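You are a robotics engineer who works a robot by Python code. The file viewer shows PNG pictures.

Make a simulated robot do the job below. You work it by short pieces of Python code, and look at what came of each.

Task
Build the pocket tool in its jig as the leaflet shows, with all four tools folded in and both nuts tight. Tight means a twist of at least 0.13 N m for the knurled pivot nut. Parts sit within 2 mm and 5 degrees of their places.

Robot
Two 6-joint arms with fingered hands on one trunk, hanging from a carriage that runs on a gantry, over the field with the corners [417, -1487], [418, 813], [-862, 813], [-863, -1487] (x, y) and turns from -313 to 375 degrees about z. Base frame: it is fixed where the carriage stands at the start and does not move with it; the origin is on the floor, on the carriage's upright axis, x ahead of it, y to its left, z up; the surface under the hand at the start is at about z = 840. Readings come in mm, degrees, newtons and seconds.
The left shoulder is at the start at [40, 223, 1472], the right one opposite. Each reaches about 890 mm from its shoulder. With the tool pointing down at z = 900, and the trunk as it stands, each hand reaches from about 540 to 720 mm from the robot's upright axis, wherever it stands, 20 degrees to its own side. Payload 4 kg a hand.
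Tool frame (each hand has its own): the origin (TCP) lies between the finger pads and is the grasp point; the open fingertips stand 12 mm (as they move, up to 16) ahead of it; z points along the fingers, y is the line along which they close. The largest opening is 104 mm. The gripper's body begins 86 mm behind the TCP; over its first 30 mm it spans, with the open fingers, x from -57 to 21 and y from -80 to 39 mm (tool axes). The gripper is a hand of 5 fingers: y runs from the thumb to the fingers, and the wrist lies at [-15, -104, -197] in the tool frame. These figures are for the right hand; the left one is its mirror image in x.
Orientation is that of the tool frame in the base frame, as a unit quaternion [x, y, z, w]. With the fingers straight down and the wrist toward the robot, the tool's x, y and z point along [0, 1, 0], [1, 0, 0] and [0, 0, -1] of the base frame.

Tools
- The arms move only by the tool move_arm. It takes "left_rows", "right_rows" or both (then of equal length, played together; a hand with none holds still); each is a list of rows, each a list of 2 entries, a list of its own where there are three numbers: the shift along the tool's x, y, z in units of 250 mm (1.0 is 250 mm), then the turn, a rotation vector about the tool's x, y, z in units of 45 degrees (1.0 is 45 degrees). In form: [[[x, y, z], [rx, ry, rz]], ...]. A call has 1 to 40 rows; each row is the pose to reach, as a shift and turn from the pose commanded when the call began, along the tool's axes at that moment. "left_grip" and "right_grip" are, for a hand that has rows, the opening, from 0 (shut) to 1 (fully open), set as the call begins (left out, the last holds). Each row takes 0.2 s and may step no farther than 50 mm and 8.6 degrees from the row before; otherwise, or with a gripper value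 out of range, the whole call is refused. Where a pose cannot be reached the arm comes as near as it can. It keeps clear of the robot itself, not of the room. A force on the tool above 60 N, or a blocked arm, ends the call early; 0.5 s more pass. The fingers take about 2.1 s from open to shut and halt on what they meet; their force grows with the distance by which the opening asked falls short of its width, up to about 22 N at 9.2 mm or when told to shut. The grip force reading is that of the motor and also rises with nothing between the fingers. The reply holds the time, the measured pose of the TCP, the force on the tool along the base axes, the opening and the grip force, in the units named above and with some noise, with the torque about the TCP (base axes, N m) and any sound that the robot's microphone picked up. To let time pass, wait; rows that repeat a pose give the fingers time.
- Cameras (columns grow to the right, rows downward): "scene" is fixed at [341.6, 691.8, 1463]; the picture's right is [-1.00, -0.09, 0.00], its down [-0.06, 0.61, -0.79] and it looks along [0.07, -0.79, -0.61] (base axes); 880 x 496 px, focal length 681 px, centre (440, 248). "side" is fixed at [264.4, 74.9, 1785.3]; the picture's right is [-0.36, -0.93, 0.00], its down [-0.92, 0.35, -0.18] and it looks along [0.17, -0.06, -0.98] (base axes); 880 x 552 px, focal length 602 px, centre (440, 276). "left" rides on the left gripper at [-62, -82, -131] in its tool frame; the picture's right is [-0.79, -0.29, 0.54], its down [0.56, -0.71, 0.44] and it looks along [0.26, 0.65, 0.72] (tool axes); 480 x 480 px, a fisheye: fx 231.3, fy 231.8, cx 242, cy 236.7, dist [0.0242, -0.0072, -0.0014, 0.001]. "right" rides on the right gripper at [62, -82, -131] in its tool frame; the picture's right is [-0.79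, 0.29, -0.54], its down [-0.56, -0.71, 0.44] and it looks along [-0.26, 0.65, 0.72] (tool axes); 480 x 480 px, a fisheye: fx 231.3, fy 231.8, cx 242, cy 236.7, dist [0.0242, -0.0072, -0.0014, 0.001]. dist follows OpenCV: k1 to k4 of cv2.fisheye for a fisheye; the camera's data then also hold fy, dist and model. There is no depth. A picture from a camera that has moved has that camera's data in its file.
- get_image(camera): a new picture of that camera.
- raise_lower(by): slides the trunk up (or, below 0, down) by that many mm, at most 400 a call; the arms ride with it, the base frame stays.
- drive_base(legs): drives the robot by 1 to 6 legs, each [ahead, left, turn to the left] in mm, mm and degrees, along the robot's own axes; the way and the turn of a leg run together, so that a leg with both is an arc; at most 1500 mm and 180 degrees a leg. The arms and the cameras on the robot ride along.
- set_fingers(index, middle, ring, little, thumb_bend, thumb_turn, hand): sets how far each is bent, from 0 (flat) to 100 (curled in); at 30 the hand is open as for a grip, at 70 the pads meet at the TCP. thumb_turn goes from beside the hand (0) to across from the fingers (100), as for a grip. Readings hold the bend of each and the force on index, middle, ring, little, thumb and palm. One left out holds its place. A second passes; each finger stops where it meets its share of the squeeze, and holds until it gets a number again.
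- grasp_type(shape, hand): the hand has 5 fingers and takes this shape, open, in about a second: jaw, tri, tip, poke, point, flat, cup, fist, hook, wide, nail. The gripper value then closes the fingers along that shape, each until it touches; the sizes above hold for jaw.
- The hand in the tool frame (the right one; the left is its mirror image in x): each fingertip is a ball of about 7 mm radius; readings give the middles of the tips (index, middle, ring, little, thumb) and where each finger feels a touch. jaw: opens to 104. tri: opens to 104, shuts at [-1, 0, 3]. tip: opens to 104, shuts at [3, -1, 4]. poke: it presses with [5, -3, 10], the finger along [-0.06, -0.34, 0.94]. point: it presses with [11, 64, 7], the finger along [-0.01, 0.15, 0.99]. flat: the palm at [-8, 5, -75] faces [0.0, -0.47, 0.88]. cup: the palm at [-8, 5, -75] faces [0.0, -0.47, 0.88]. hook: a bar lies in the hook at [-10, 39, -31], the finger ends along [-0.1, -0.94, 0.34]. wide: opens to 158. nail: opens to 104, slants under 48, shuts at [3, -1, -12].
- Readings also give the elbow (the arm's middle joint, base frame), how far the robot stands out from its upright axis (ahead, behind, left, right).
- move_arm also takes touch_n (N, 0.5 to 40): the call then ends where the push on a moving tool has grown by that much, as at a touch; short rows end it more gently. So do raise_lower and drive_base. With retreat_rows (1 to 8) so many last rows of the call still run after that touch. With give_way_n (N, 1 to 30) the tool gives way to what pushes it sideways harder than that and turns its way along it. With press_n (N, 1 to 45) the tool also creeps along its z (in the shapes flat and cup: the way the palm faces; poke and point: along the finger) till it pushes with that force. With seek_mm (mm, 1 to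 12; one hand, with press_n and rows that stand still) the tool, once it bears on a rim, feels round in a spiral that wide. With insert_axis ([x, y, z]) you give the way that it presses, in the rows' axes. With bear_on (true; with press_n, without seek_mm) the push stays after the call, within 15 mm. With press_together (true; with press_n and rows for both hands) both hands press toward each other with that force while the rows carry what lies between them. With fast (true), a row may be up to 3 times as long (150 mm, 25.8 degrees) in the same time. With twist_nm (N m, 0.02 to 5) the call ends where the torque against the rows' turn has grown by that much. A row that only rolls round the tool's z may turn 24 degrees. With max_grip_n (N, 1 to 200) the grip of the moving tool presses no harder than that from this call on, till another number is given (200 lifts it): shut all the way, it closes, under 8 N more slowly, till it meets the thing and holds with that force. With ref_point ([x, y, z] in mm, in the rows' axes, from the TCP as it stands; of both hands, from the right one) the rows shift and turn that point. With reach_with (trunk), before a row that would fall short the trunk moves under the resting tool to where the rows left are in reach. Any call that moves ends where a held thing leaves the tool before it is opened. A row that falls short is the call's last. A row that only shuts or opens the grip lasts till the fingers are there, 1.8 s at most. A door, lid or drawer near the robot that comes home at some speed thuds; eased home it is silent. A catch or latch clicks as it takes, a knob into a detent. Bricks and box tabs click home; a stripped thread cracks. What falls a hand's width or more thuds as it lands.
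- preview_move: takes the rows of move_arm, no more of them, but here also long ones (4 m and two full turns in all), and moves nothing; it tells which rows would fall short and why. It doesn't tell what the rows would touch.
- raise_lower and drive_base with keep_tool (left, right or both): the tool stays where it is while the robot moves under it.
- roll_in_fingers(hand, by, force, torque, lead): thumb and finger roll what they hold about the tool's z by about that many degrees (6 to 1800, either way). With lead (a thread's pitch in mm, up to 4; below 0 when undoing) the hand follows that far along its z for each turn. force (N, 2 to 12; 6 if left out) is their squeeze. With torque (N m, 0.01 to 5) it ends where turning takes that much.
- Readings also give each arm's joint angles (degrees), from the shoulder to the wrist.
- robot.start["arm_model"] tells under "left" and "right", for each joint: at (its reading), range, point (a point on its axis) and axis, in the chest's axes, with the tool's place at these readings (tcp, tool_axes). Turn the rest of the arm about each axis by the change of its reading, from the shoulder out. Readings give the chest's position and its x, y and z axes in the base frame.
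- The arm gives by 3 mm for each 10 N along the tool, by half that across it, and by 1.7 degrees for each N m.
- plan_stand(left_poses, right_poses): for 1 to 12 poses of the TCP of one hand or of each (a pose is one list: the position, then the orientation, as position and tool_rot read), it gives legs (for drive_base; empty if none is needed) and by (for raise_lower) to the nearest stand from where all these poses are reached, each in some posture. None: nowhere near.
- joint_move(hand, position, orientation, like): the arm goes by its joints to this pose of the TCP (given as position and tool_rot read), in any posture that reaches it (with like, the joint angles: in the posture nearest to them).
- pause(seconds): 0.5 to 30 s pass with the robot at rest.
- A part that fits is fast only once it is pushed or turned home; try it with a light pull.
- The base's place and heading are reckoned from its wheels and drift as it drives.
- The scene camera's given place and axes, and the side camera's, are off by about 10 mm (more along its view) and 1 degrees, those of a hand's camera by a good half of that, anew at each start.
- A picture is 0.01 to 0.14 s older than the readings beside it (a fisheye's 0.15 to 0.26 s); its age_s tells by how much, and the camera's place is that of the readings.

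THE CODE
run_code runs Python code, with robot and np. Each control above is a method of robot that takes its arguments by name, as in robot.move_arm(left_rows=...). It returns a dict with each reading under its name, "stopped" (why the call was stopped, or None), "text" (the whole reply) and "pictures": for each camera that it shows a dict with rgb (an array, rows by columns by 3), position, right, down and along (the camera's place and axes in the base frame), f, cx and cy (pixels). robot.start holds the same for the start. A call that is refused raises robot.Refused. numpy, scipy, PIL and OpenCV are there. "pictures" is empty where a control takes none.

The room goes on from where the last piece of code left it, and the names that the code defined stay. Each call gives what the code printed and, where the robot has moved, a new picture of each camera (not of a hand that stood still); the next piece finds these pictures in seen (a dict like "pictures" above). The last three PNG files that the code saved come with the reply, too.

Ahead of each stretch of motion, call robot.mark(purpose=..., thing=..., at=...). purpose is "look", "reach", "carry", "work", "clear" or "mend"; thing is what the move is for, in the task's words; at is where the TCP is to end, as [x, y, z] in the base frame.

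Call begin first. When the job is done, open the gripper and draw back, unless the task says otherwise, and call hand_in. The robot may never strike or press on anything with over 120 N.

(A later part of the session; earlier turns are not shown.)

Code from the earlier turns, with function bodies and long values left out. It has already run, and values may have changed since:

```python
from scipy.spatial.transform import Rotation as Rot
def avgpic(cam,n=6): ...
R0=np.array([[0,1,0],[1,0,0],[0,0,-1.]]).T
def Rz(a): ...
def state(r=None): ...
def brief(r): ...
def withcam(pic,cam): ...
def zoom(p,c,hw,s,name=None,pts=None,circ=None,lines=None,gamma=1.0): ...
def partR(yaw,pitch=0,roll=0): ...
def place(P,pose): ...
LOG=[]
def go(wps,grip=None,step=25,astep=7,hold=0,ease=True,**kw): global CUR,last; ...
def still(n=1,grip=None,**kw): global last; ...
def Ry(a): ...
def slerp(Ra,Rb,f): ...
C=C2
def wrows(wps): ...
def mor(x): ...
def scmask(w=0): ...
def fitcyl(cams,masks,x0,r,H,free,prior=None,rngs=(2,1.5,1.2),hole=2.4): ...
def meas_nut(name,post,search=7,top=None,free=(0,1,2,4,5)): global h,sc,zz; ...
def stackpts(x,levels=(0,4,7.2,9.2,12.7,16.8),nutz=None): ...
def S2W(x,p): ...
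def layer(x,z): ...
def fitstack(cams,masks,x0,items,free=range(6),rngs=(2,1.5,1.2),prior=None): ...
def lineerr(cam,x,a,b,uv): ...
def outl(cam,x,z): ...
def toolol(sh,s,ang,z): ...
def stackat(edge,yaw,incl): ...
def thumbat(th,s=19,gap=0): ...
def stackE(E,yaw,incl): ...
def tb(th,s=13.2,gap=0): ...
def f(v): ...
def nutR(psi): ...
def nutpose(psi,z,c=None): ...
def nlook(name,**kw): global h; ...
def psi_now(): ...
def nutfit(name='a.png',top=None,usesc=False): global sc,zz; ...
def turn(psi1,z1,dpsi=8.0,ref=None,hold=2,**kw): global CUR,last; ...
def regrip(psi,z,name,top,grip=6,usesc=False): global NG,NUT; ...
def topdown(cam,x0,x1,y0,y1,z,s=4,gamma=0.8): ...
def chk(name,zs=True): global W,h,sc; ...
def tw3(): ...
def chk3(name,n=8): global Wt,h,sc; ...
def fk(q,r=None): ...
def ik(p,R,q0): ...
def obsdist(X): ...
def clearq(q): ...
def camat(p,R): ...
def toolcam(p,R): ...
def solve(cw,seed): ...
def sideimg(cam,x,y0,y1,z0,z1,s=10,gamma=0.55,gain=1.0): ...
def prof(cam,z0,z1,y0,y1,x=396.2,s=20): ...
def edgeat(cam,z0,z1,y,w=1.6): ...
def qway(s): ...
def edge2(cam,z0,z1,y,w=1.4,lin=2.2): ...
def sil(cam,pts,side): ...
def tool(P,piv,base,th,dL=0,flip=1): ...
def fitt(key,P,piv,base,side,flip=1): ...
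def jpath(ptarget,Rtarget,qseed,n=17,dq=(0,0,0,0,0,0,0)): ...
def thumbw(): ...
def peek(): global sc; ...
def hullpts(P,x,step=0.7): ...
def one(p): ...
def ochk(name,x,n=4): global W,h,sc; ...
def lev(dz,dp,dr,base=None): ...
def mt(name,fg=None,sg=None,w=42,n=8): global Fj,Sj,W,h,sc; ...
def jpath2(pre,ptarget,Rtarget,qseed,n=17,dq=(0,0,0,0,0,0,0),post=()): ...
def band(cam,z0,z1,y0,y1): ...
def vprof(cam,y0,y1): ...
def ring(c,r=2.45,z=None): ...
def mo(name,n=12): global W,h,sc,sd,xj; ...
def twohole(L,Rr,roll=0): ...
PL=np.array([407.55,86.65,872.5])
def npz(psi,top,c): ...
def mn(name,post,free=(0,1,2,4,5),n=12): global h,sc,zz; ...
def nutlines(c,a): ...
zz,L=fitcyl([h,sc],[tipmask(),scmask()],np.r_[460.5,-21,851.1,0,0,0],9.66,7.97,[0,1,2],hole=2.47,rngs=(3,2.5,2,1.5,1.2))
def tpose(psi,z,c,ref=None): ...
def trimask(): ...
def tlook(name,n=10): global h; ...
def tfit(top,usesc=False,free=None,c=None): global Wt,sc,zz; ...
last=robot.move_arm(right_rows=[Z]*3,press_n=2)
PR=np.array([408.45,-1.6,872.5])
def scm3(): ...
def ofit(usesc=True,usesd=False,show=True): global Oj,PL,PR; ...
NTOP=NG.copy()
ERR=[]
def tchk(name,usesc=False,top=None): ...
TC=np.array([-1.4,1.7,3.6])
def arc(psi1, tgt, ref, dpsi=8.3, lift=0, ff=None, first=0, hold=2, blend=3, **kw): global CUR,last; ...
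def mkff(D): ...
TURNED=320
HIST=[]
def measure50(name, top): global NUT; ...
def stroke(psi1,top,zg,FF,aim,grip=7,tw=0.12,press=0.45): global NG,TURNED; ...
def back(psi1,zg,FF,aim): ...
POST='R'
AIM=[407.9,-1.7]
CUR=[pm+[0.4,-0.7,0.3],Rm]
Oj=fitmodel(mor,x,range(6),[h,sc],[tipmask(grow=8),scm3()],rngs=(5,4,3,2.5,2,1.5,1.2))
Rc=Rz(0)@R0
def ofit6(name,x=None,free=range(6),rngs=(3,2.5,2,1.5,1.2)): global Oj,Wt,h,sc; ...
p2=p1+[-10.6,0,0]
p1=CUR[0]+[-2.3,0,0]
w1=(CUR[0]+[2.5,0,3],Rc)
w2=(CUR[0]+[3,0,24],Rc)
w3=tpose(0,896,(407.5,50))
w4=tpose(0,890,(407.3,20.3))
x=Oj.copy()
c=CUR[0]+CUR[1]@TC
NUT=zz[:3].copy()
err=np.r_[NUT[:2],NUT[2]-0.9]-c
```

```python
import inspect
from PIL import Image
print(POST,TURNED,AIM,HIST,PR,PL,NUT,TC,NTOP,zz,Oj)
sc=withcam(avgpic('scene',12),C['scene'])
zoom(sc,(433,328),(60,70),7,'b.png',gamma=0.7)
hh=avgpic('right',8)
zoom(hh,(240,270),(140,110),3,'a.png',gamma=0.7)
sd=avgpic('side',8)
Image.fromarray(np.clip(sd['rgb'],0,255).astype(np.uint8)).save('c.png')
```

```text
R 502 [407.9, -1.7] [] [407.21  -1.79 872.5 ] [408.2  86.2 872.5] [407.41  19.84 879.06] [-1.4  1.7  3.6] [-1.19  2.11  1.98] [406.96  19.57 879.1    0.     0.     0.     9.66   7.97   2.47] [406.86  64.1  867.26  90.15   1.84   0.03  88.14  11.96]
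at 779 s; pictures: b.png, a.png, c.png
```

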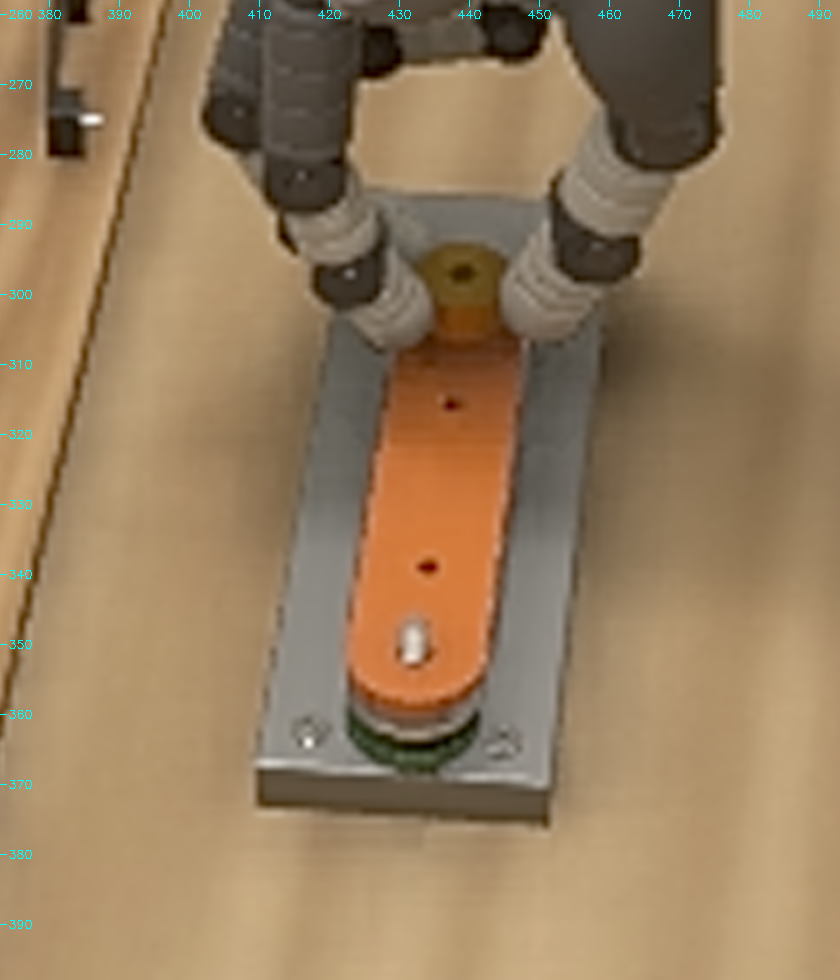

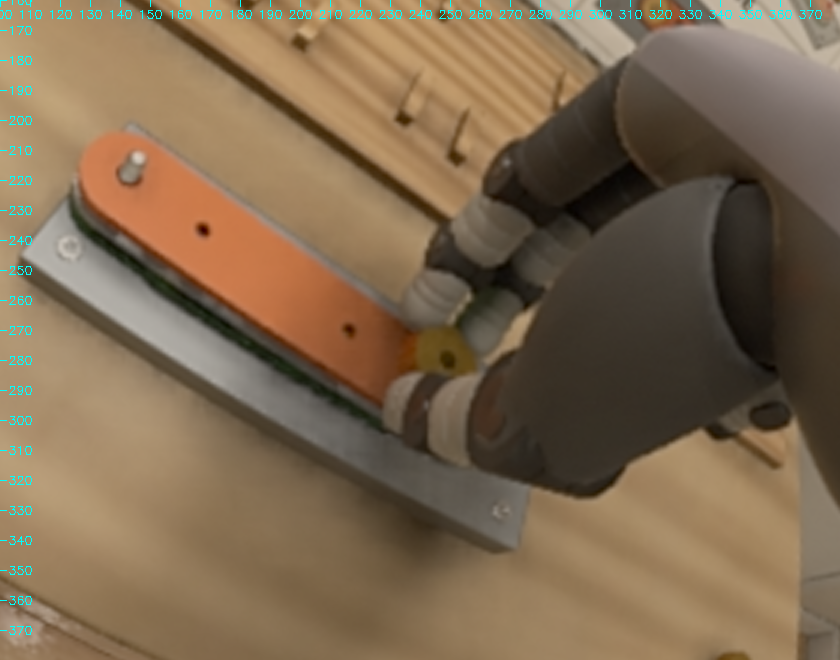

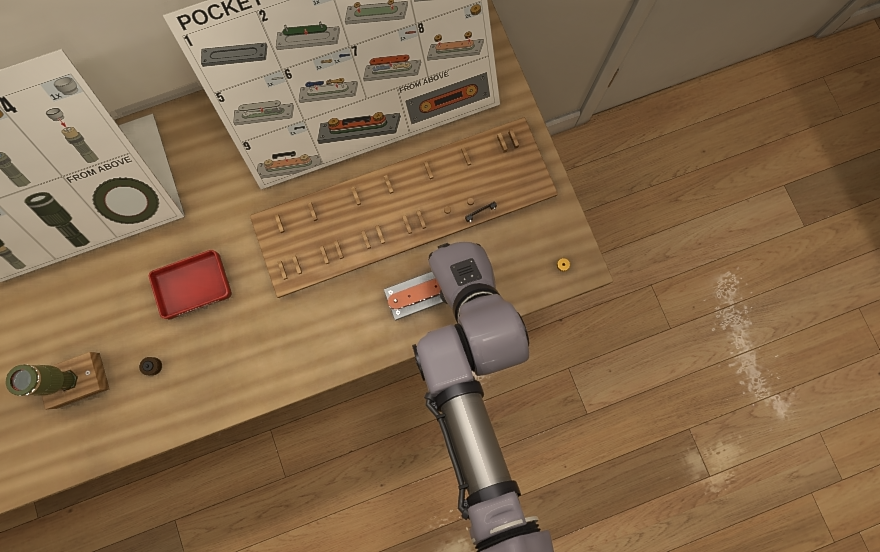

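```python
d=np.array([0.9,-22.1,-0.7])
tgt=CUR[0]+d
robot.mark(purpose="mend",thing="pocket tool stack, back into the jig's pocket",at=tgt.round(1).tolist())
go([(tgt,CUR[1])],step=2.5,hold=2,touch_n=2.5)
x=Oj.copy(); x[0]+=0.9; x[1]-=22.1; x[2]=865.2; x[4]=0.3
ofit6('dr1',x)
tfit(878.3,usesc=True,c=np.array([407.9,-2.5]))
ofit6('dr1',Oj)
```

```text
t 781.9 pos [406.2   1.8 879.1] rpy [-0.08 -2.84  0.08] F [0.8, 1.0, -0.6] [0.37, 0.76, 0.03] T [-0.02, 0.03, -0.01] w 12.5 gf 5.3 ff [2.4, 2.9, 0.0, 0.0, 4.8, 0.0] stopped None
   tips [5.9, 10.4, 3.6] [0.3, -14.5, 3.6] q [-16.4, 39.1, 0.0, 84.5, 45.7, -29.7, -8.1]
   >> right joints allow a turn about the tool's z of: [190.0, -90.0]
loc d [-0.81 -0.16  0.65 -0.01 -0.03  0.04] sd [0.45 0.28 0.31] n 423 med 0.13 tool [406.59   0.34 879.64] [-0.21 -2.91  0.12]
   seen - expected [ 0.2   0.34 -0.52] [-0.   -0.22  0.04]
fit [407.54  41.81 865.07  89.74  -0.37  -0.67  88.14  11.96] sd [0.06 0.07 0.11 0.11 0.17 0.28] [(181, 0.1), (185, 0.19)]
   holes [[407.3, -2.2, 865.4], [407.7, 85.8, 864.8]]
   tips [[418.1, 6.3, 876.6], [421.5, -9.5, 876.7], [393.3, 0.6, 875.4]] local [[-35.6, -10.9, 11.2], [-51.4, -14.3, 11.2], [-41.3, 13.9, 10.2]]
cyl [407.17  -1.81 879.2    0.     0.     0.     9.66   7.97   2.47] sd [0.14 0.14 0.19] [(48, 0.13), (70, 0.18)]
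   tips-nut [[11.0, 8.1, -2.6], [14.3, -7.7, -2.5], [-13.9, 2.4, -3.8]] nut in tool [-2.15  0.55  0.48]
loc d [-0.81 -0.15  0.64 -0.02 -0.03  0.04] sd [0.45 0.28 0.31] n 423 med 0.12 tool [406.59   0.34 879.64] [-0.21 -2.91  0.12]
   seen - expected [-0. -0.  0.] [ 0. -0.  0.]
fit [407.54  41.81 865.08  89.74  -0.38  -0.69  88.14  11.96] sd [0.06 0.07 0.11 0.11 0.17 0.28] [(181, 0.1), (185, 0.18)]
   holes [[407.3, -2.2, 865.4], [407.7, 85.8, 864.8]]
   tips [[418.1, 6.2, 876.6], [421.5, -9.5, 876.7], [393.3, 0.6, 875.4]] local [[-35.6, -10.9, 11.2], [-51.4, -14.3, 11.1], [-41.3, 13.9, 10.2]]
at 782 s; pictures: scene, right, side, a.png, b.png
```

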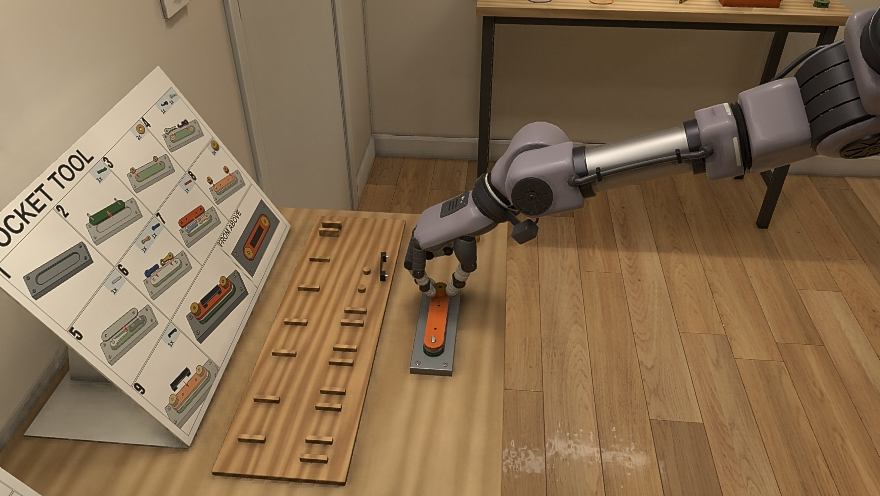

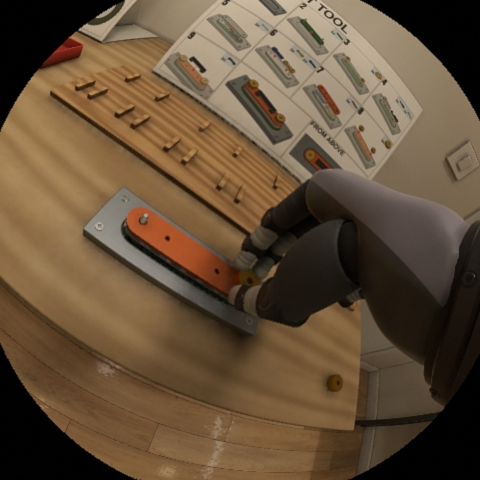

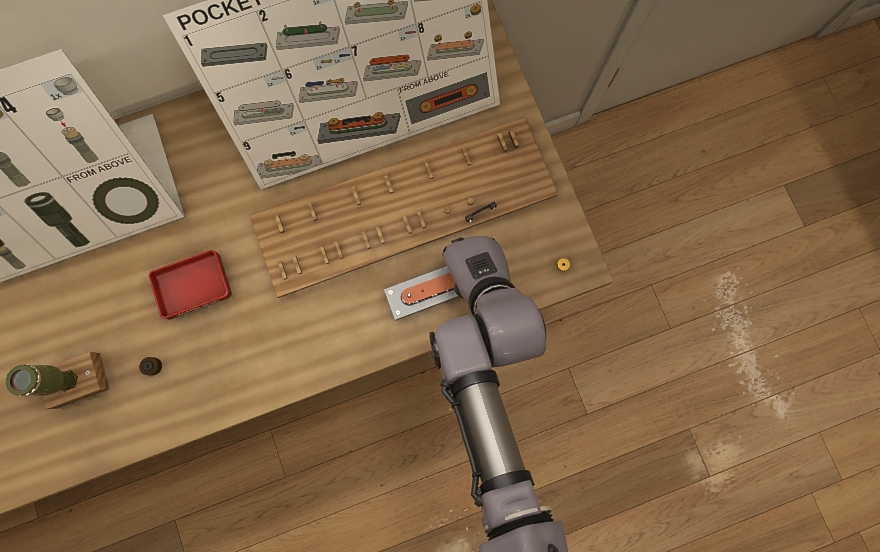

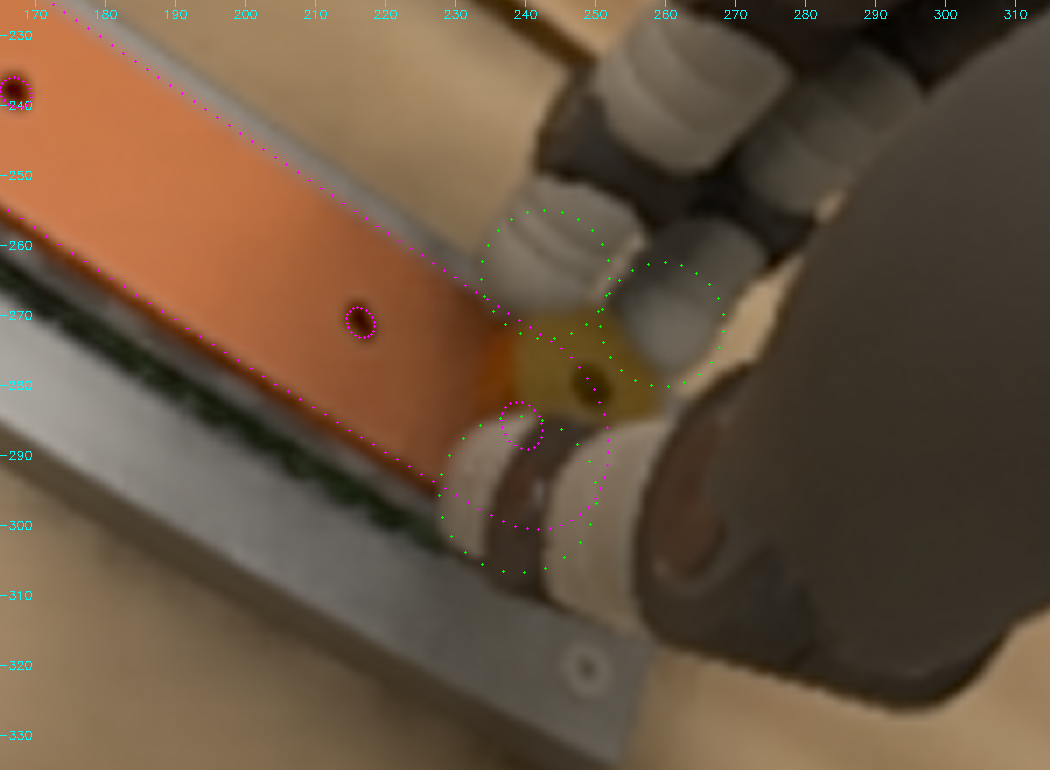

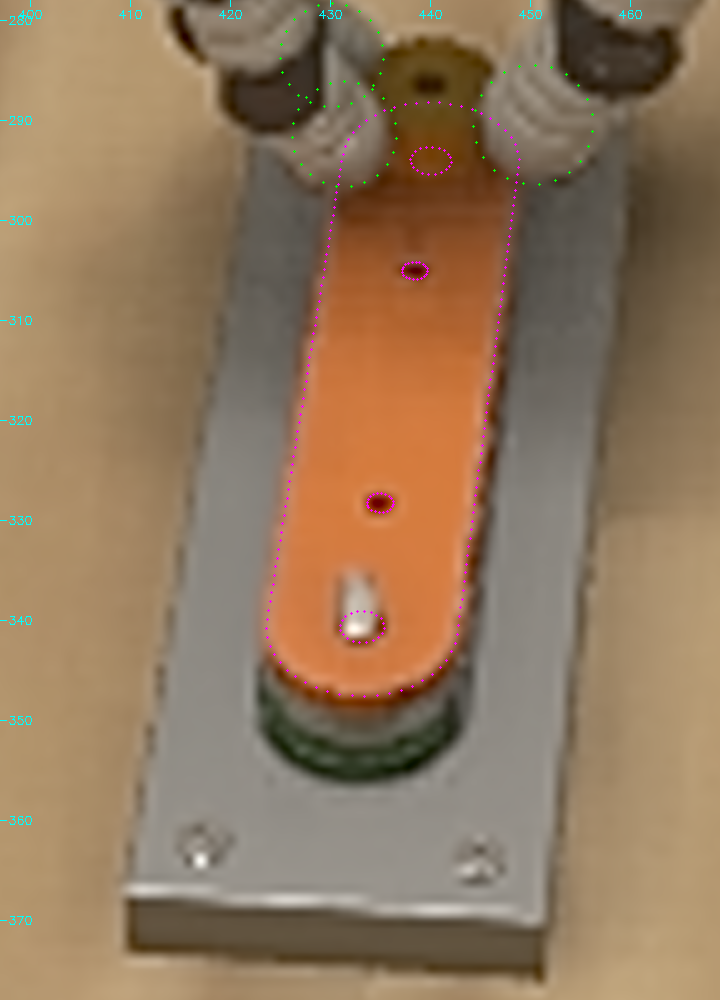

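```python
for e in ERR: print(round(e[0],1),e[1],e[2])
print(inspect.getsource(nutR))
for l in LOG[-16:]:
    print(l[0],l[1],l[1]-l[3],round(Rot.from_matrix(l[2]@R0.T).as_euler('ZYX',degrees=True)[0],1))
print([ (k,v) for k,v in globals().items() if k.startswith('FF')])
```

```text
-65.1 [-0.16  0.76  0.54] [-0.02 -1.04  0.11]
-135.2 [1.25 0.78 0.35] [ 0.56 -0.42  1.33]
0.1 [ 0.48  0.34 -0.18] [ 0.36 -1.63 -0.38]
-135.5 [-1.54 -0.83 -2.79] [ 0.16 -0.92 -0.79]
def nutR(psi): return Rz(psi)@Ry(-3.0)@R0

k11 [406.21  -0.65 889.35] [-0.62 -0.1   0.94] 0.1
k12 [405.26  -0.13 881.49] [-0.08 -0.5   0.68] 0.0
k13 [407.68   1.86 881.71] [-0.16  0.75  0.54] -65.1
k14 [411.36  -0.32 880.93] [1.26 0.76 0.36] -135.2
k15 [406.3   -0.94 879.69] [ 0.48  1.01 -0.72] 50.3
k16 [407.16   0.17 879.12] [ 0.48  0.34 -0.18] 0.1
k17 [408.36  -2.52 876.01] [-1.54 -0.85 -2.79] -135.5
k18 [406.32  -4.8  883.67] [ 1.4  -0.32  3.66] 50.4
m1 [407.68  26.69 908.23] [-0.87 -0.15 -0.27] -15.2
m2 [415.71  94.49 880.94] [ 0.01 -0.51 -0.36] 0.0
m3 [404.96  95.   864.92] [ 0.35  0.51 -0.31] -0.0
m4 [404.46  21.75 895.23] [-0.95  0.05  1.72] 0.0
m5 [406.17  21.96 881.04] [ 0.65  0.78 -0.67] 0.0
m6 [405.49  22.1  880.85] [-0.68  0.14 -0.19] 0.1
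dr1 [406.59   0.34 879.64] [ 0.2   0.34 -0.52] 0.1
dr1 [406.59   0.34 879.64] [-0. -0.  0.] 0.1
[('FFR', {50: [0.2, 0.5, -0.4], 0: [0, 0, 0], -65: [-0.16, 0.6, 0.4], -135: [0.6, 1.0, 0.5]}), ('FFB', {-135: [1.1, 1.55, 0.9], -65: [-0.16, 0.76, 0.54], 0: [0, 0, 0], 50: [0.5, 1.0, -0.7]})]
at 782 s; pictures: none, as the robot has not moved
```

```python
r=robot.get_image(camera='right'); print([k for k in r if k!='pictures'][:12])
TILT=-1.0
def nutR(psi): return Rz(psi)@Ry(TILT)@R0
F0={-180:[0,0,0],180:[0,0,0]}
AIM=[407.6,-2.1]
robot.mark(purpose="work",thing="knurled pivot nut on the right post, screw down",at=[407,-2,881])
back(50,877.7,F0,AIM)
print(last['right_fingertips'])
c,P_,top=measure50('n1',878.6)
print(CUR[0]-state()[0])
```

```text
['stopped', 'text', 'taken']
t 785.3 pos [404.4  -2.  881.9] rpy [ 0.04 -1.45 50.12] F [-0.6, -0.3, 0.1] [0.04, 0.11, -0.02] T [0.0, 0.0, 0.03] w 29.4 gf 0.1 ff [0.1, 0.0, 0.0, 0.0, 0.1, 0.0] stopped None
   tips [7.0, 22.5, 5.1] [0.3, -24.1, 2.9] q [3.1, 43.8, 0.0, 61.9, 86.7, -64.7, -85.8]
   >> right joints allow a turn about the tool's z of: [230.0, -30.0]
[[7.0, 22.5, 5.1], [-9.7, 21.1, 4.0], [-26.0, -7.3, -55.7], [-42.3, -9.3, -61.7], [0.3, -24.1, 2.9]]
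loc d [-0.04 -0.03 -0.33 -0.05 -0.06  0.05] sd [0.32 0.37 0.3 ] n 406 med 0.28 tool [405.39  -3.05 882.66] [-0.17 -1.47 50.02]
   seen - expected [ 0.   -0.5   1.39] [ 0.26 -0.43  0.01]
fit [407.84  41.93 864.95  89.88   0.     0.    88.14  11.96] sd [0.05 0.08 0.1 ] [(177, 0.14)]
   PR [407.74  -2.07 872.5 ] PL [407.93  85.93 872.5 ]
cyl [407.7   -2.48 878.6    0.     0.     0.     9.66   7.97   2.47] sd [0.06 0.06] [(116, 0.15)]
   tips-nut [[7.5, 22.0, -0.5], [19.4, 10.2, 0.7], [-17.3, -18.0, 0.6]] nut in tool [-1.39  1.81  4.11]
   centre [407.63  -2.59 879.11] post [407.74  -2.07] nut top ~ 878.43 after 502
[ 0.99 -1.05  0.76]
at 785 s; pictures: scene, right, side, a.png
```

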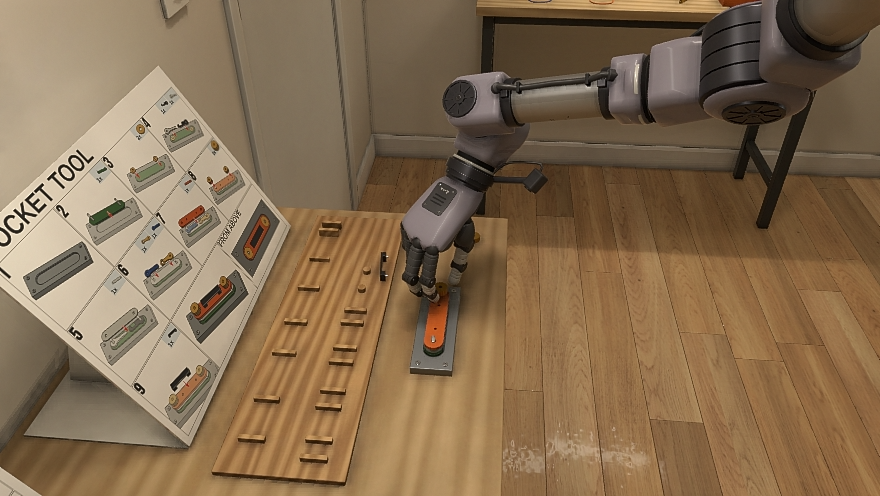

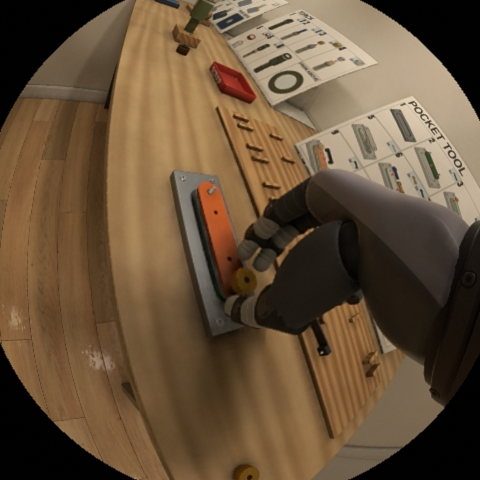

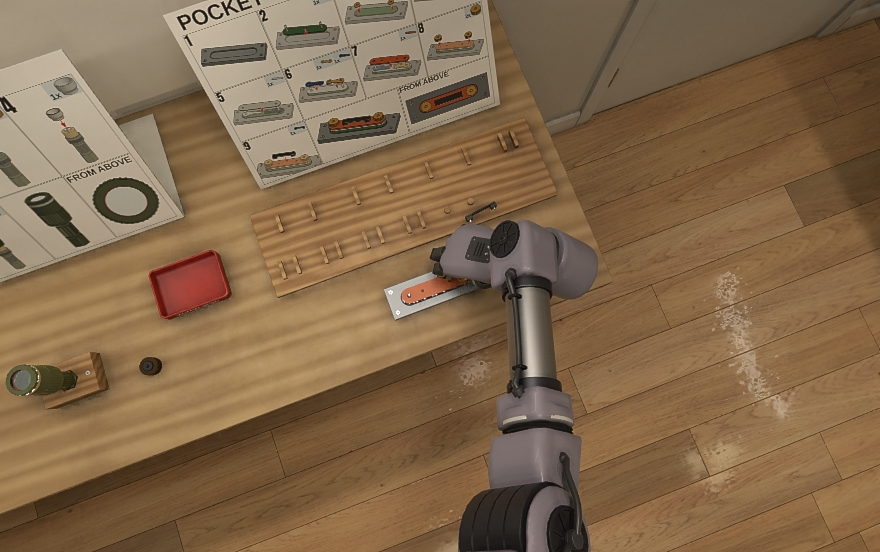

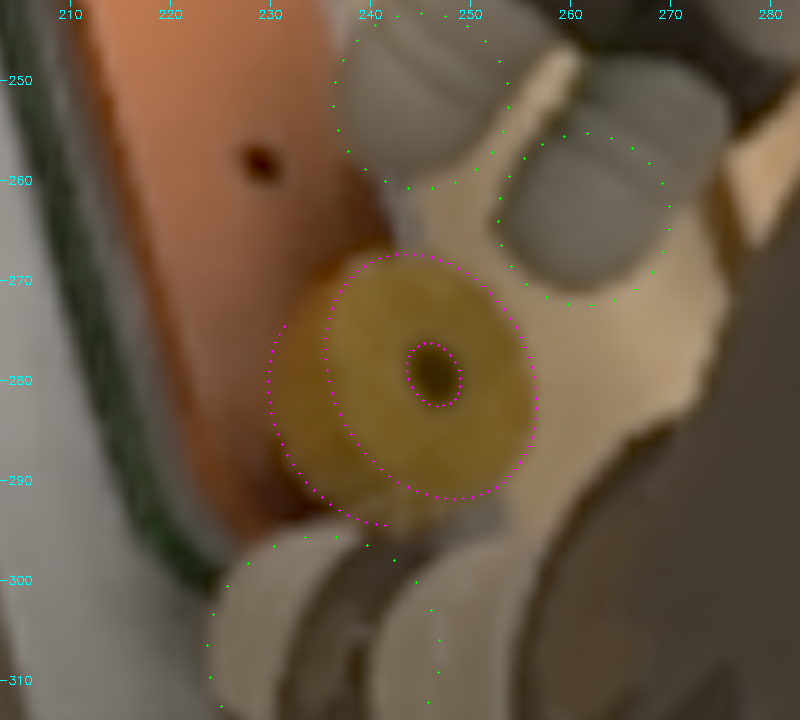

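```python
def grab(zg,grip=7,aim=None):
    global last,CUR
    P_=(PR if POST=='R' else PL) if aim is None else aim
    t=tpose(psi_now(),zg,P_)
    last=robot.move_arm(right_rows=wrows([t]*4),right_grip=0.0,max_grip_n=grip); brief(last); CUR=[t[0],t[1]]
    print('   tips',last['right_fingertips'][1],'touch',last['right_touch'])
def turn(psi1,sink,aim,tw=0.12,hold=1,**kw):
    global TURNED
    ps=psi_now(); c=CUR[0]+CUR[1]@TC
    arc(psi1,[aim[0],aim[1],c[2]-sink],TC,hold=hold,twist_nm=tw,**kw)
    pm,Rm=state(); ps1=Rot.from_matrix(Rm@R0.T).as_euler('ZYX',degrees=True)[0]; TURNED+=round(ps-ps1)
    print('   measured centre',pm+Rm@TC+[0.4,-1.2,0.2],'wanted',CUR[0]+CUR[1]@TC,'turned',TURNED)
    return last['stopped']
AIM=[407.8,-2.1]
grab(877.5)
turn(-100,0.6,AIM,hold=2)
sc=withcam(avgpic('scene',8),C['scene'])
zoom(sc,(433,320),(45,55),8,'b.png',gamma=0.7,lines=[place(mor(Oj)[0],Oj)])
```

```text
t 786.6 pos [406.   -0.9 880.8] rpy [ 0.32 -1.22 50.01] F [0.9, -0.1, -0.8] [0.11, 0.55, 0.16] T [0.0, -0.03, 0.01] w 12.7 gf 5.0 ff [2.3, 3.4, 0.1, 0.0, 4.9, 0.0] stopped None
   tips [7.1, 12.9, 3.2] [0.7, -13.9, 3.1] q [3.8, 43.3, 0.0, 61.1, 85.8, -65.2, -85.7]
   >> right joints allow a turn about the tool's z of: [230.0, -30.0]
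   tips [-10.1, 12.6, 3.5] touch [[5.3, 8.2, 3.9], [-7.8, 8.0, 3.7], None, None, [-1.8, -8.7, 2.7]]
t 791.1 pos [410.    0.3 879.7] rpy [ -0.16  -0.82 -99.75] F [0.3, -1.7, -0.7] [0.13, -0.29, -0.15] T [0.0, 0.04, 0.02] w 12.6 gf 7.3 ff [3.7, 4.3, 0.1, 0.0, 5.7, 0.1] stopped None
   tips [7.3, 12.4, 3.8] [1.0, -13.2, 2.3] q [4.2, 17.5, 0.0, 69.6, -20.3, -80.1, 101.6]
   >> right joints allow a turn about the tool's z of: [70.0, -180.0]
   measured centre [408.71  -2.39 876.33] wanted [407.8  -2.1 876.9] turned 652
at 791 s; pictures: scene, right, side, b.png
```

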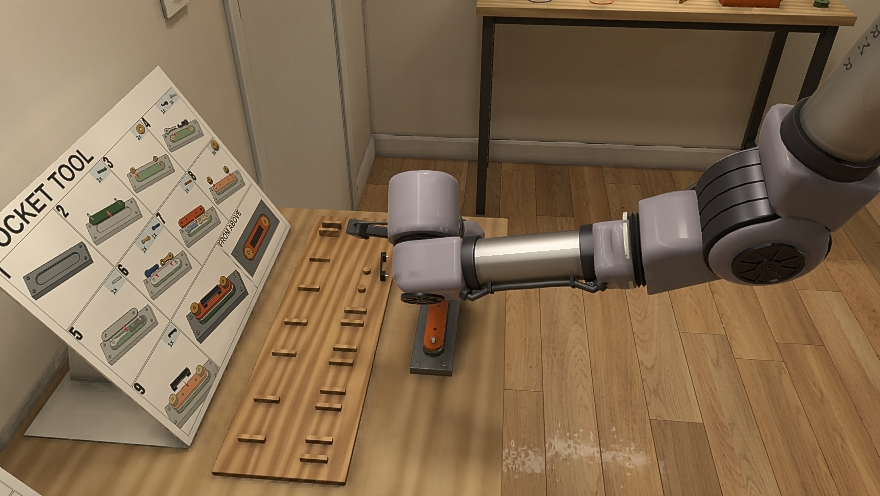

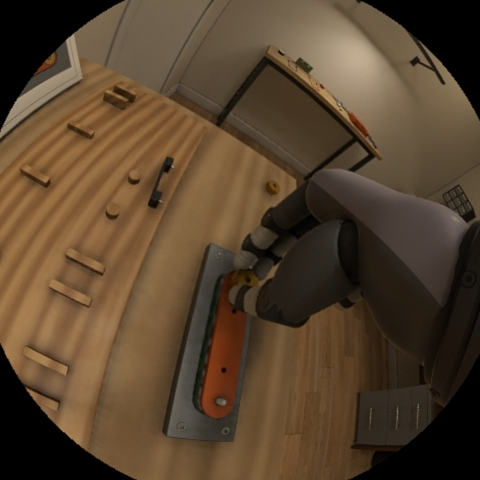

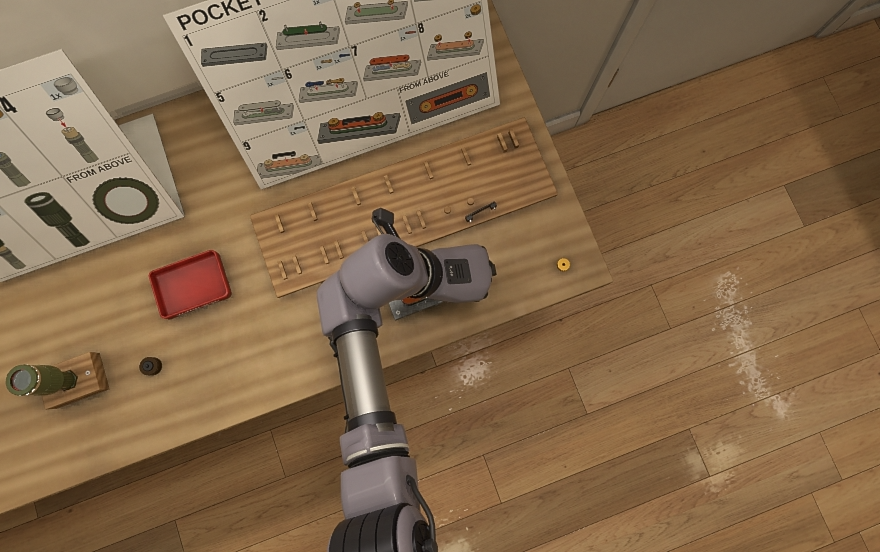

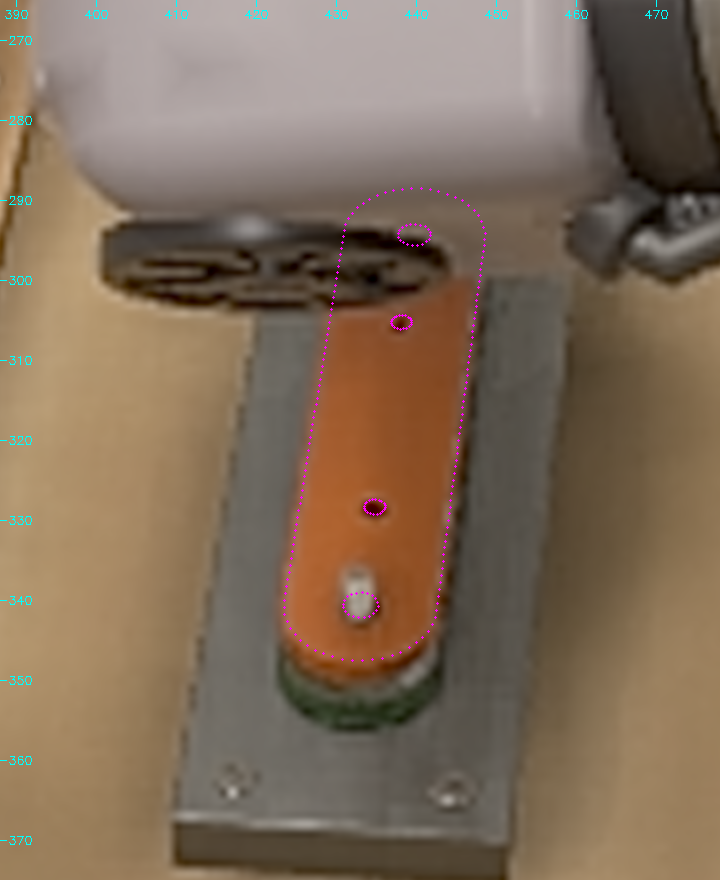

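```python
def ready(name,top,psi=50):
    # open, swing back, measure
    back(psi,max(top-0.9,ZMIN),F0,AIM)
    c,P_,t=measure50(name,top)
    ok=abs(Oj[0]-408.06)<1.6 and abs(Oj[1]-41.9)<1.8 and abs(Oj[3]-90)<1.6 and np.linalg.norm(zz[:2]-P_[:2])<3.5
    print('   offset seen-measured',CUR[0]-state()[0],'ok',ok)
    return ok,t
ZMIN=876.0
ok,top=ready('n2',878.1)
if ok and abs(top-878.1)<0.7:
    grab(max(top-0.9,ZMIN))
    turn(-100,0.45,AIM,hold=1)
```

```text
t 797.0 pos [405.6  -1.2 879.7] rpy [ 0.1  -0.94 49.87] F [0.1, -0.5, -0.3] [-0.04, 0.23, 0.11] T [0.01, 0.01, 0.01] w 29.8 gf 0.0 ff [0.0, 0.0, 0.0, 0.0, 0.0, 0.0] stopped None
   tips [6.4, 22.3, 4.2] [-0.3, -23.7, 3.0] q [3.6, 43.2, 0.0, 61.5, 85.4, -64.7, -85.3]
   >> right joints allow a turn about the tool's z of: [230.0, -30.0]
loc d [ 0.4   0.53 -0.19 -0.03 -0.07  0.05] sd [0.32 0.36 0.29] n 415 med 0.31 tool [406.73  -3.   879.33] [-0.11 -0.95 49.83]
   seen - expected [ 1.14 -0.45 -1.44] [-0.11 -0.05 -0.17]
fit [408.13  43.25 864.95  90.06   0.     0.    88.14  11.96] sd [0.04 0.09 0.09] [(178, 0.17)]
   PR [408.18  -0.75 872.5 ] PL [408.08  87.25 872.5 ]
cyl [408.19  -1.23 878.1    0.     0.     0.     9.66   7.97   2.47] sd [0.05 0.06] [(119, 0.14)]
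   tips-nut [[8.7, 20.2, -2.6], [21.2, 10.0, -1.9], [-15.8, -19.3, -2.1]] nut in tool [0.02 2.27 1.27]
   centre [408.94  -2.56 875.77] post [408.18  -0.75] nut top ~ 877.98 after 652
   offset seen-measured [ 1.13 -1.8  -0.37] ok True
t 798.3 pos [404.4  -0.3 880.6] rpy [ 0.06 -0.83 49.76] F [-0.1, -1.2, -0.2] [-0.03, 0.56, 0.34] T [0.02, -0.03, 0.0] w 11.1 gf 6.8 ff [3.0, 4.0, 0.0, 0.0, 6.8, 0.1] stopped None
   tips [7.3, 12.0, 3.2] [0.5, -14.4, 3.4] q [2.8, 43.4, 0.0, 62.8, 85.4, -64.4, -84.4]
   >> right joints allow a turn about the tool's z of: [230.0, -30.0]
   tips [-9.5, 13.0, 3.5] touch [[3.9, 6.9, 4.2], [-8.0, 7.8, 3.7], None, None, [-1.5, -9.2, 3.3]]
t 802.6 pos [409.1   0.7 880.6] rpy [ -0.27  -0.83 -99.75] F [1.1, -3.2, 0.6]  T [0.0, 0.01, 0.0] w 10.2 gf 6.7 ff [3.8, 5.4, 0.0, 0.0, 6.1, 0.0] stopped None
   tips [6.6, 10.5, 3.8] [0.5, -14.4, 3.4] q [4.0, 17.5, 0.0, 70.1, -20.4, -80.3, 101.6]
   >> right joints allow a turn about the tool's z of: [70.0, -180.0]
   measured centre [407.81  -1.99 877.23] wanted [407.8   -2.1  876.63] turned 802
at 803 s; pictures: scene, side, a.png
```

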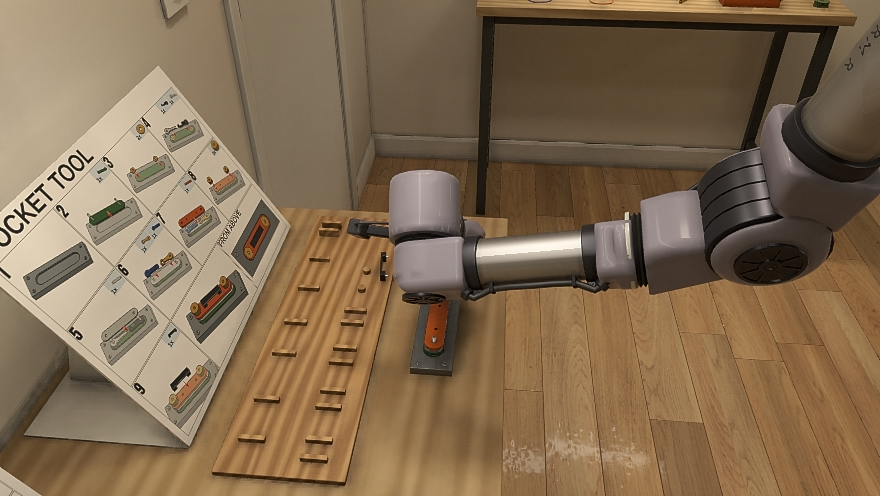

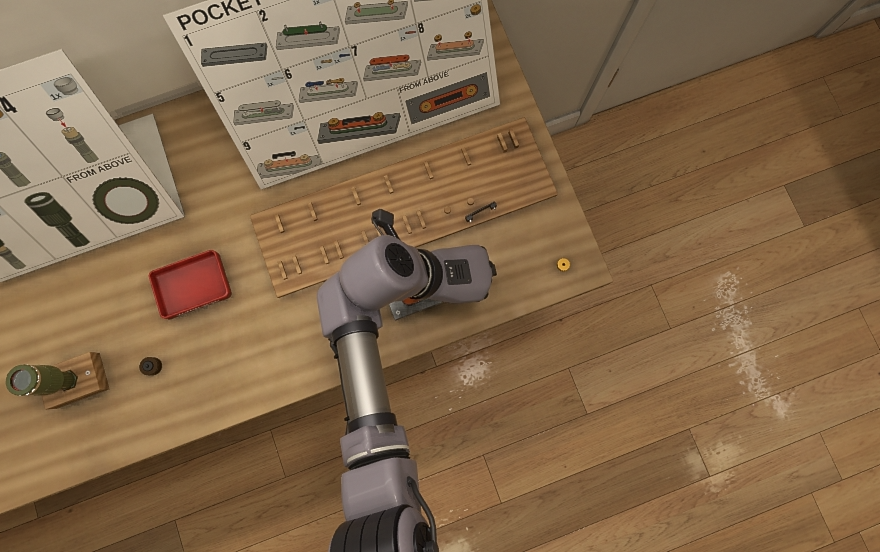

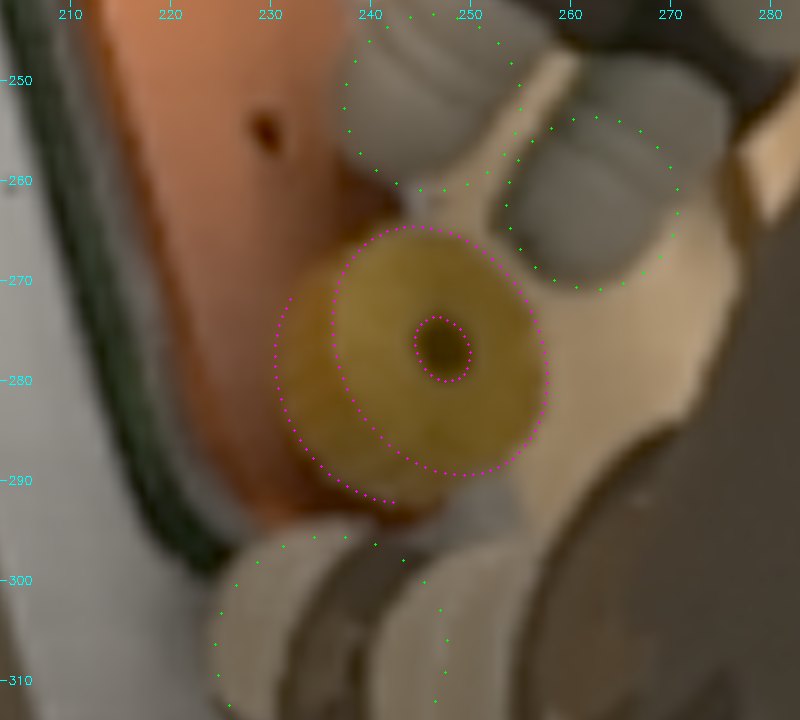

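```python
last=robot.pause(seconds=0.5); brief(last); print(last['right_fingertips'],last['right_touch'])
sc=withcam(avgpic('scene',8),C['scene'])
zoom(sc,(433,330),(40,48),9,'b.png',gamma=0.7,lines=[place(mor(Oj)[0],Oj)])
hh=avgpic('right',8)
zoom(hh,(228,335),(80,110),4,'a.png',gamma=0.7)
```

```text
t 803.1 pos [409.    0.8 880.6] rpy [ -0.38  -0.95 -99.75] F [-0.3, -2.5, 0.0] [0.77, -2.24, 0.04] T [0.01, -0.02, 0.04] w 10.2 gf 6.5 ff [3.9, 5.3, 0.0, 0.0, 6.1, 0.0] stopped None
   tips [6.6, 10.5, 3.8] [0.5, -14.4, 3.4] q [4.1, 17.5, 0.0, 70.0, -20.5, -80.3, 101.6]
[[6.6, 10.5, 3.8], [-10.0, 13.5, 4.6], [-27.1, -5.2, -66.6], [-43.2, -7.4, -70.9], [0.5, -14.4, 3.4]] [[3.9, 7.3, 4.1], [-8.8, 9.2, 4.4], None, None, [-1.8, -6.8, 2.8]]
at 803 s; pictures: scene, side, b.png, a.png
```

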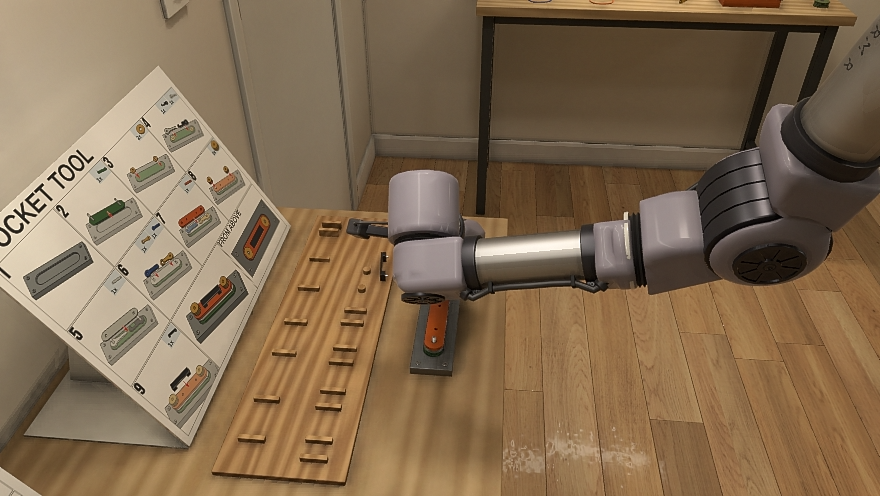

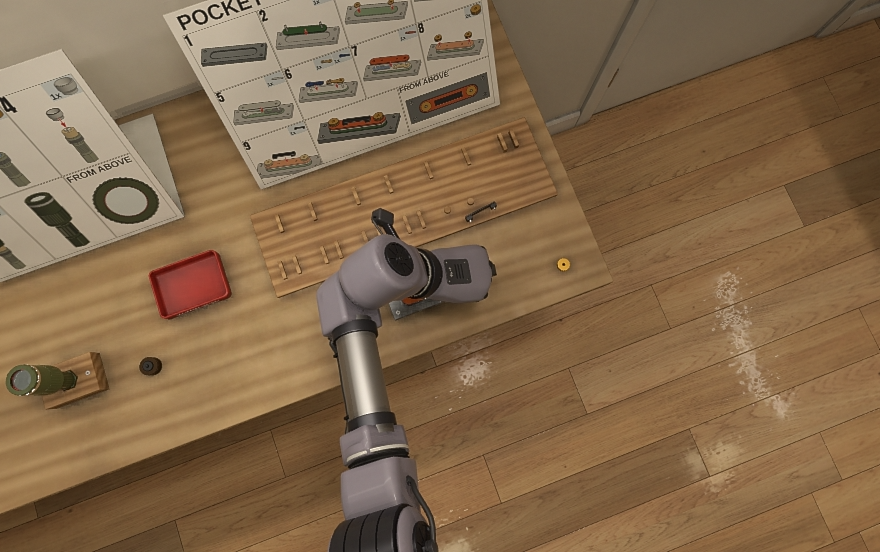

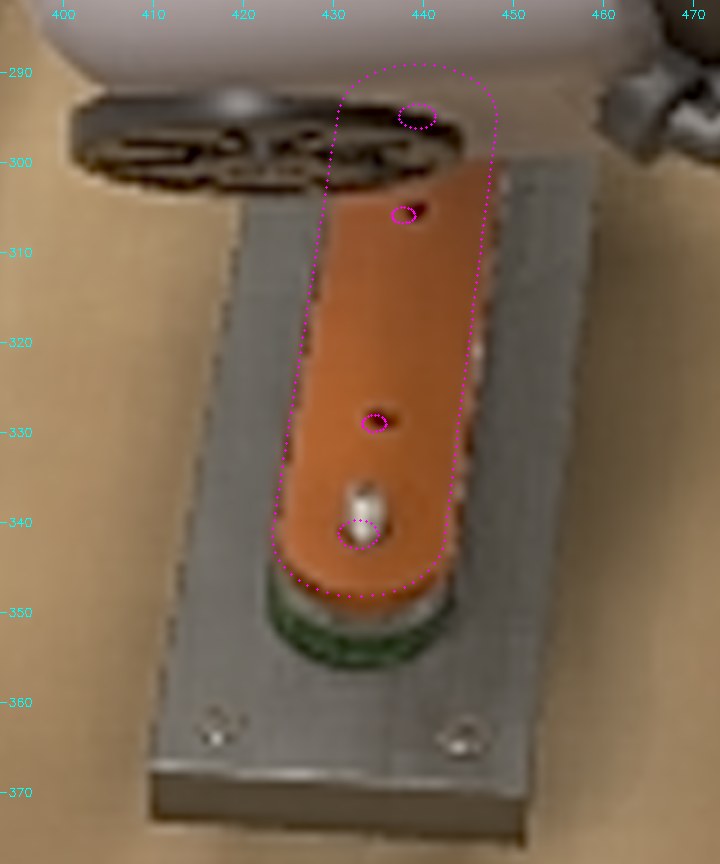

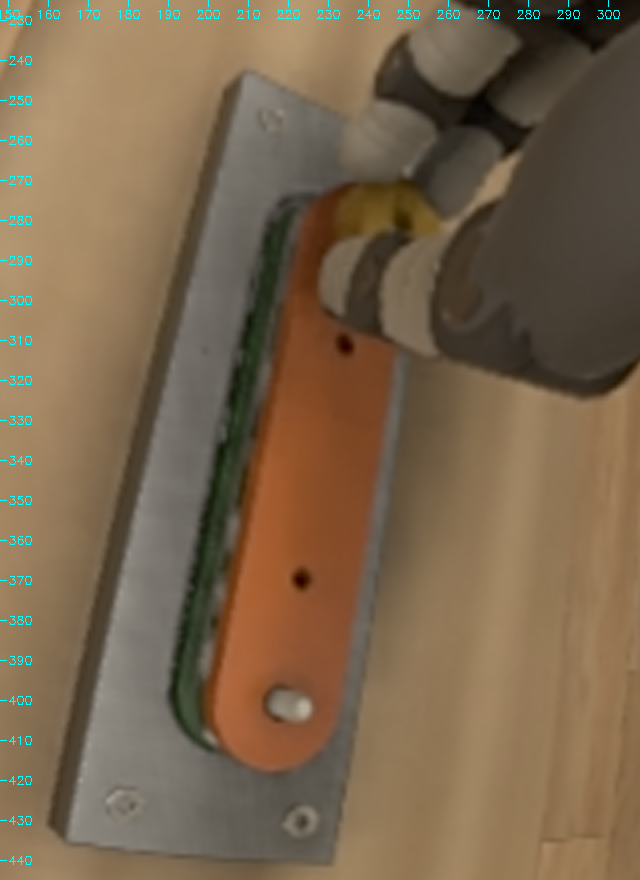

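```python
def ready(name,top,psi=50,gain=0.6):
    global CUR
    back(psi,max(top-0.9,ZMIN),F0,[AIM[0]-0.3,AIM[1]+0.8])
    E=[CUR[0].copy(),CUR[1].copy()]
    c,P_,t=measure50(name,top)
    ok=abs(Oj[0]-408.06)<1.6 and abs(Oj[1]-41.9)<1.9 and abs(Oj[3]-90)<1.6 and np.linalg.norm(zz[:2]-P_[:2])<3.5
    print('   offset seen-measured',CUR[0]-state()[0],'ok',ok)
    CUR=[E[0]+gain*(CUR[0]-E[0]),slerp(E[1],CUR[1],gain)]
    return ok,t
AIM=[408.3,-2.6]
ok,top=ready('n3',877.55)
if ok and abs(top-877.55)<0.7:
    grab(max(top-0.9,ZMIN),grip=5)
    turn(-100,0.5,AIM,hold=2)
```

```text
t 808.9 pos [404.1  -1.9 881.6] rpy [ 0.31 -0.86 50.23] F [0.2, 0.5, -0.4] [-0.06, 0.19, -0.2] T [0.0, -0.03, 0.01] w 28.8 gf 0.0 ff [0.1, 0.1, 0.0, 0.1, 0.0, 0.1] stopped None
   tips [7.0, 21.9, 4.5] [-0.3, -22.9, 3.4] q [3.5, 43.5, 0.0, 61.8, 85.5, -65.1, -85.2]
   >> right joints allow a turn about the tool's z of: [230.0, -30.0]
loc d [ 0.24 -0.89 -0.41 -0.06 -0.06  0.02] sd [0.33 0.36 0.29] n 401 med 0.26 tool [406.19  -3.33 881.92] [ 0.04 -0.79 50.14]
   seen - expected [ 0.4  -1.08  1.7 ] [-0.13  0.16  0.14]
fit [407.58  43.2  864.95  89.62   0.     0.    88.14  11.96] sd [0.04 0.09 0.09] [(177, 0.15)]
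   PR [407.29  -0.8  872.5 ] PL [407.87  87.2  872.5 ]
cyl [407.45  -1.07 877.55   0.     0.     0.     9.66   7.97   2.47] sd [0.05 0.05] [(119, 0.12)]
   tips-nut [[8.1, 19.9, 0.2], [20.6, 9.6, 1.7], [-15.0, -19.2, 0.7]] nut in tool [0.48 2.48 4.4 ]
   centre [408.39  -2.89 878.34] post [407.29  -0.8 ] nut top ~ 877.65 after 802
   offset seen-measured [ 2.09 -1.43  0.32] ok True
t 810.2 pos [403.6   1.4 878.5] rpy [ 0.47 -1.29 50.01] F [0.5, -0.6, 0.5] [0.48, 0.34, -0.01] T [0.0, -0.02, 0.0] w 13.2 gf 3.7 ff [1.7, 3.5, 0.1, 0.0, 4.4, 0.0] stopped None
   tips [6.7, 11.9, 4.3] [0.2, -15.1, 2.5] q [3.3, 43.3, 0.0, 61.7, 85.9, -65.1, -85.3]
   >> right joints allow a turn about the tool's z of: [230.0, -30.0]
   tips [-10.0, 12.9, 3.9] touch [[1.7, 8.1, 3.7], [-6.6, 8.9, 4.4], None, None, [-2.3, -9.2, 3.7]]
t 815.1 pos [407.7   0.  879.4] rpy [  -0.39   -0.84 -100.21] F [1.6, -3.2, -1.1] [1.52, -2.56, 0.45] T [-0.01, -0.05, 0.02] w 11.2 gf 4.3 ff [2.7, 4.4, 0.1, 0.0, 4.0, 0.0] stopped None
   tips [6.7, 11.9, 4.3] [0.2, -13.0, 3.6] q [4.2, 17.4, 0.0, 69.8, -20.4, -80.5, 101.9]
   >> right joints allow a turn about the tool's z of: [70.0, -180.0]
   measured centre [406.39  -2.67 876.03] wanted [408.3   -2.6  876.25] turned 952
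at 815 s; pictures: scene, side, a.png
```

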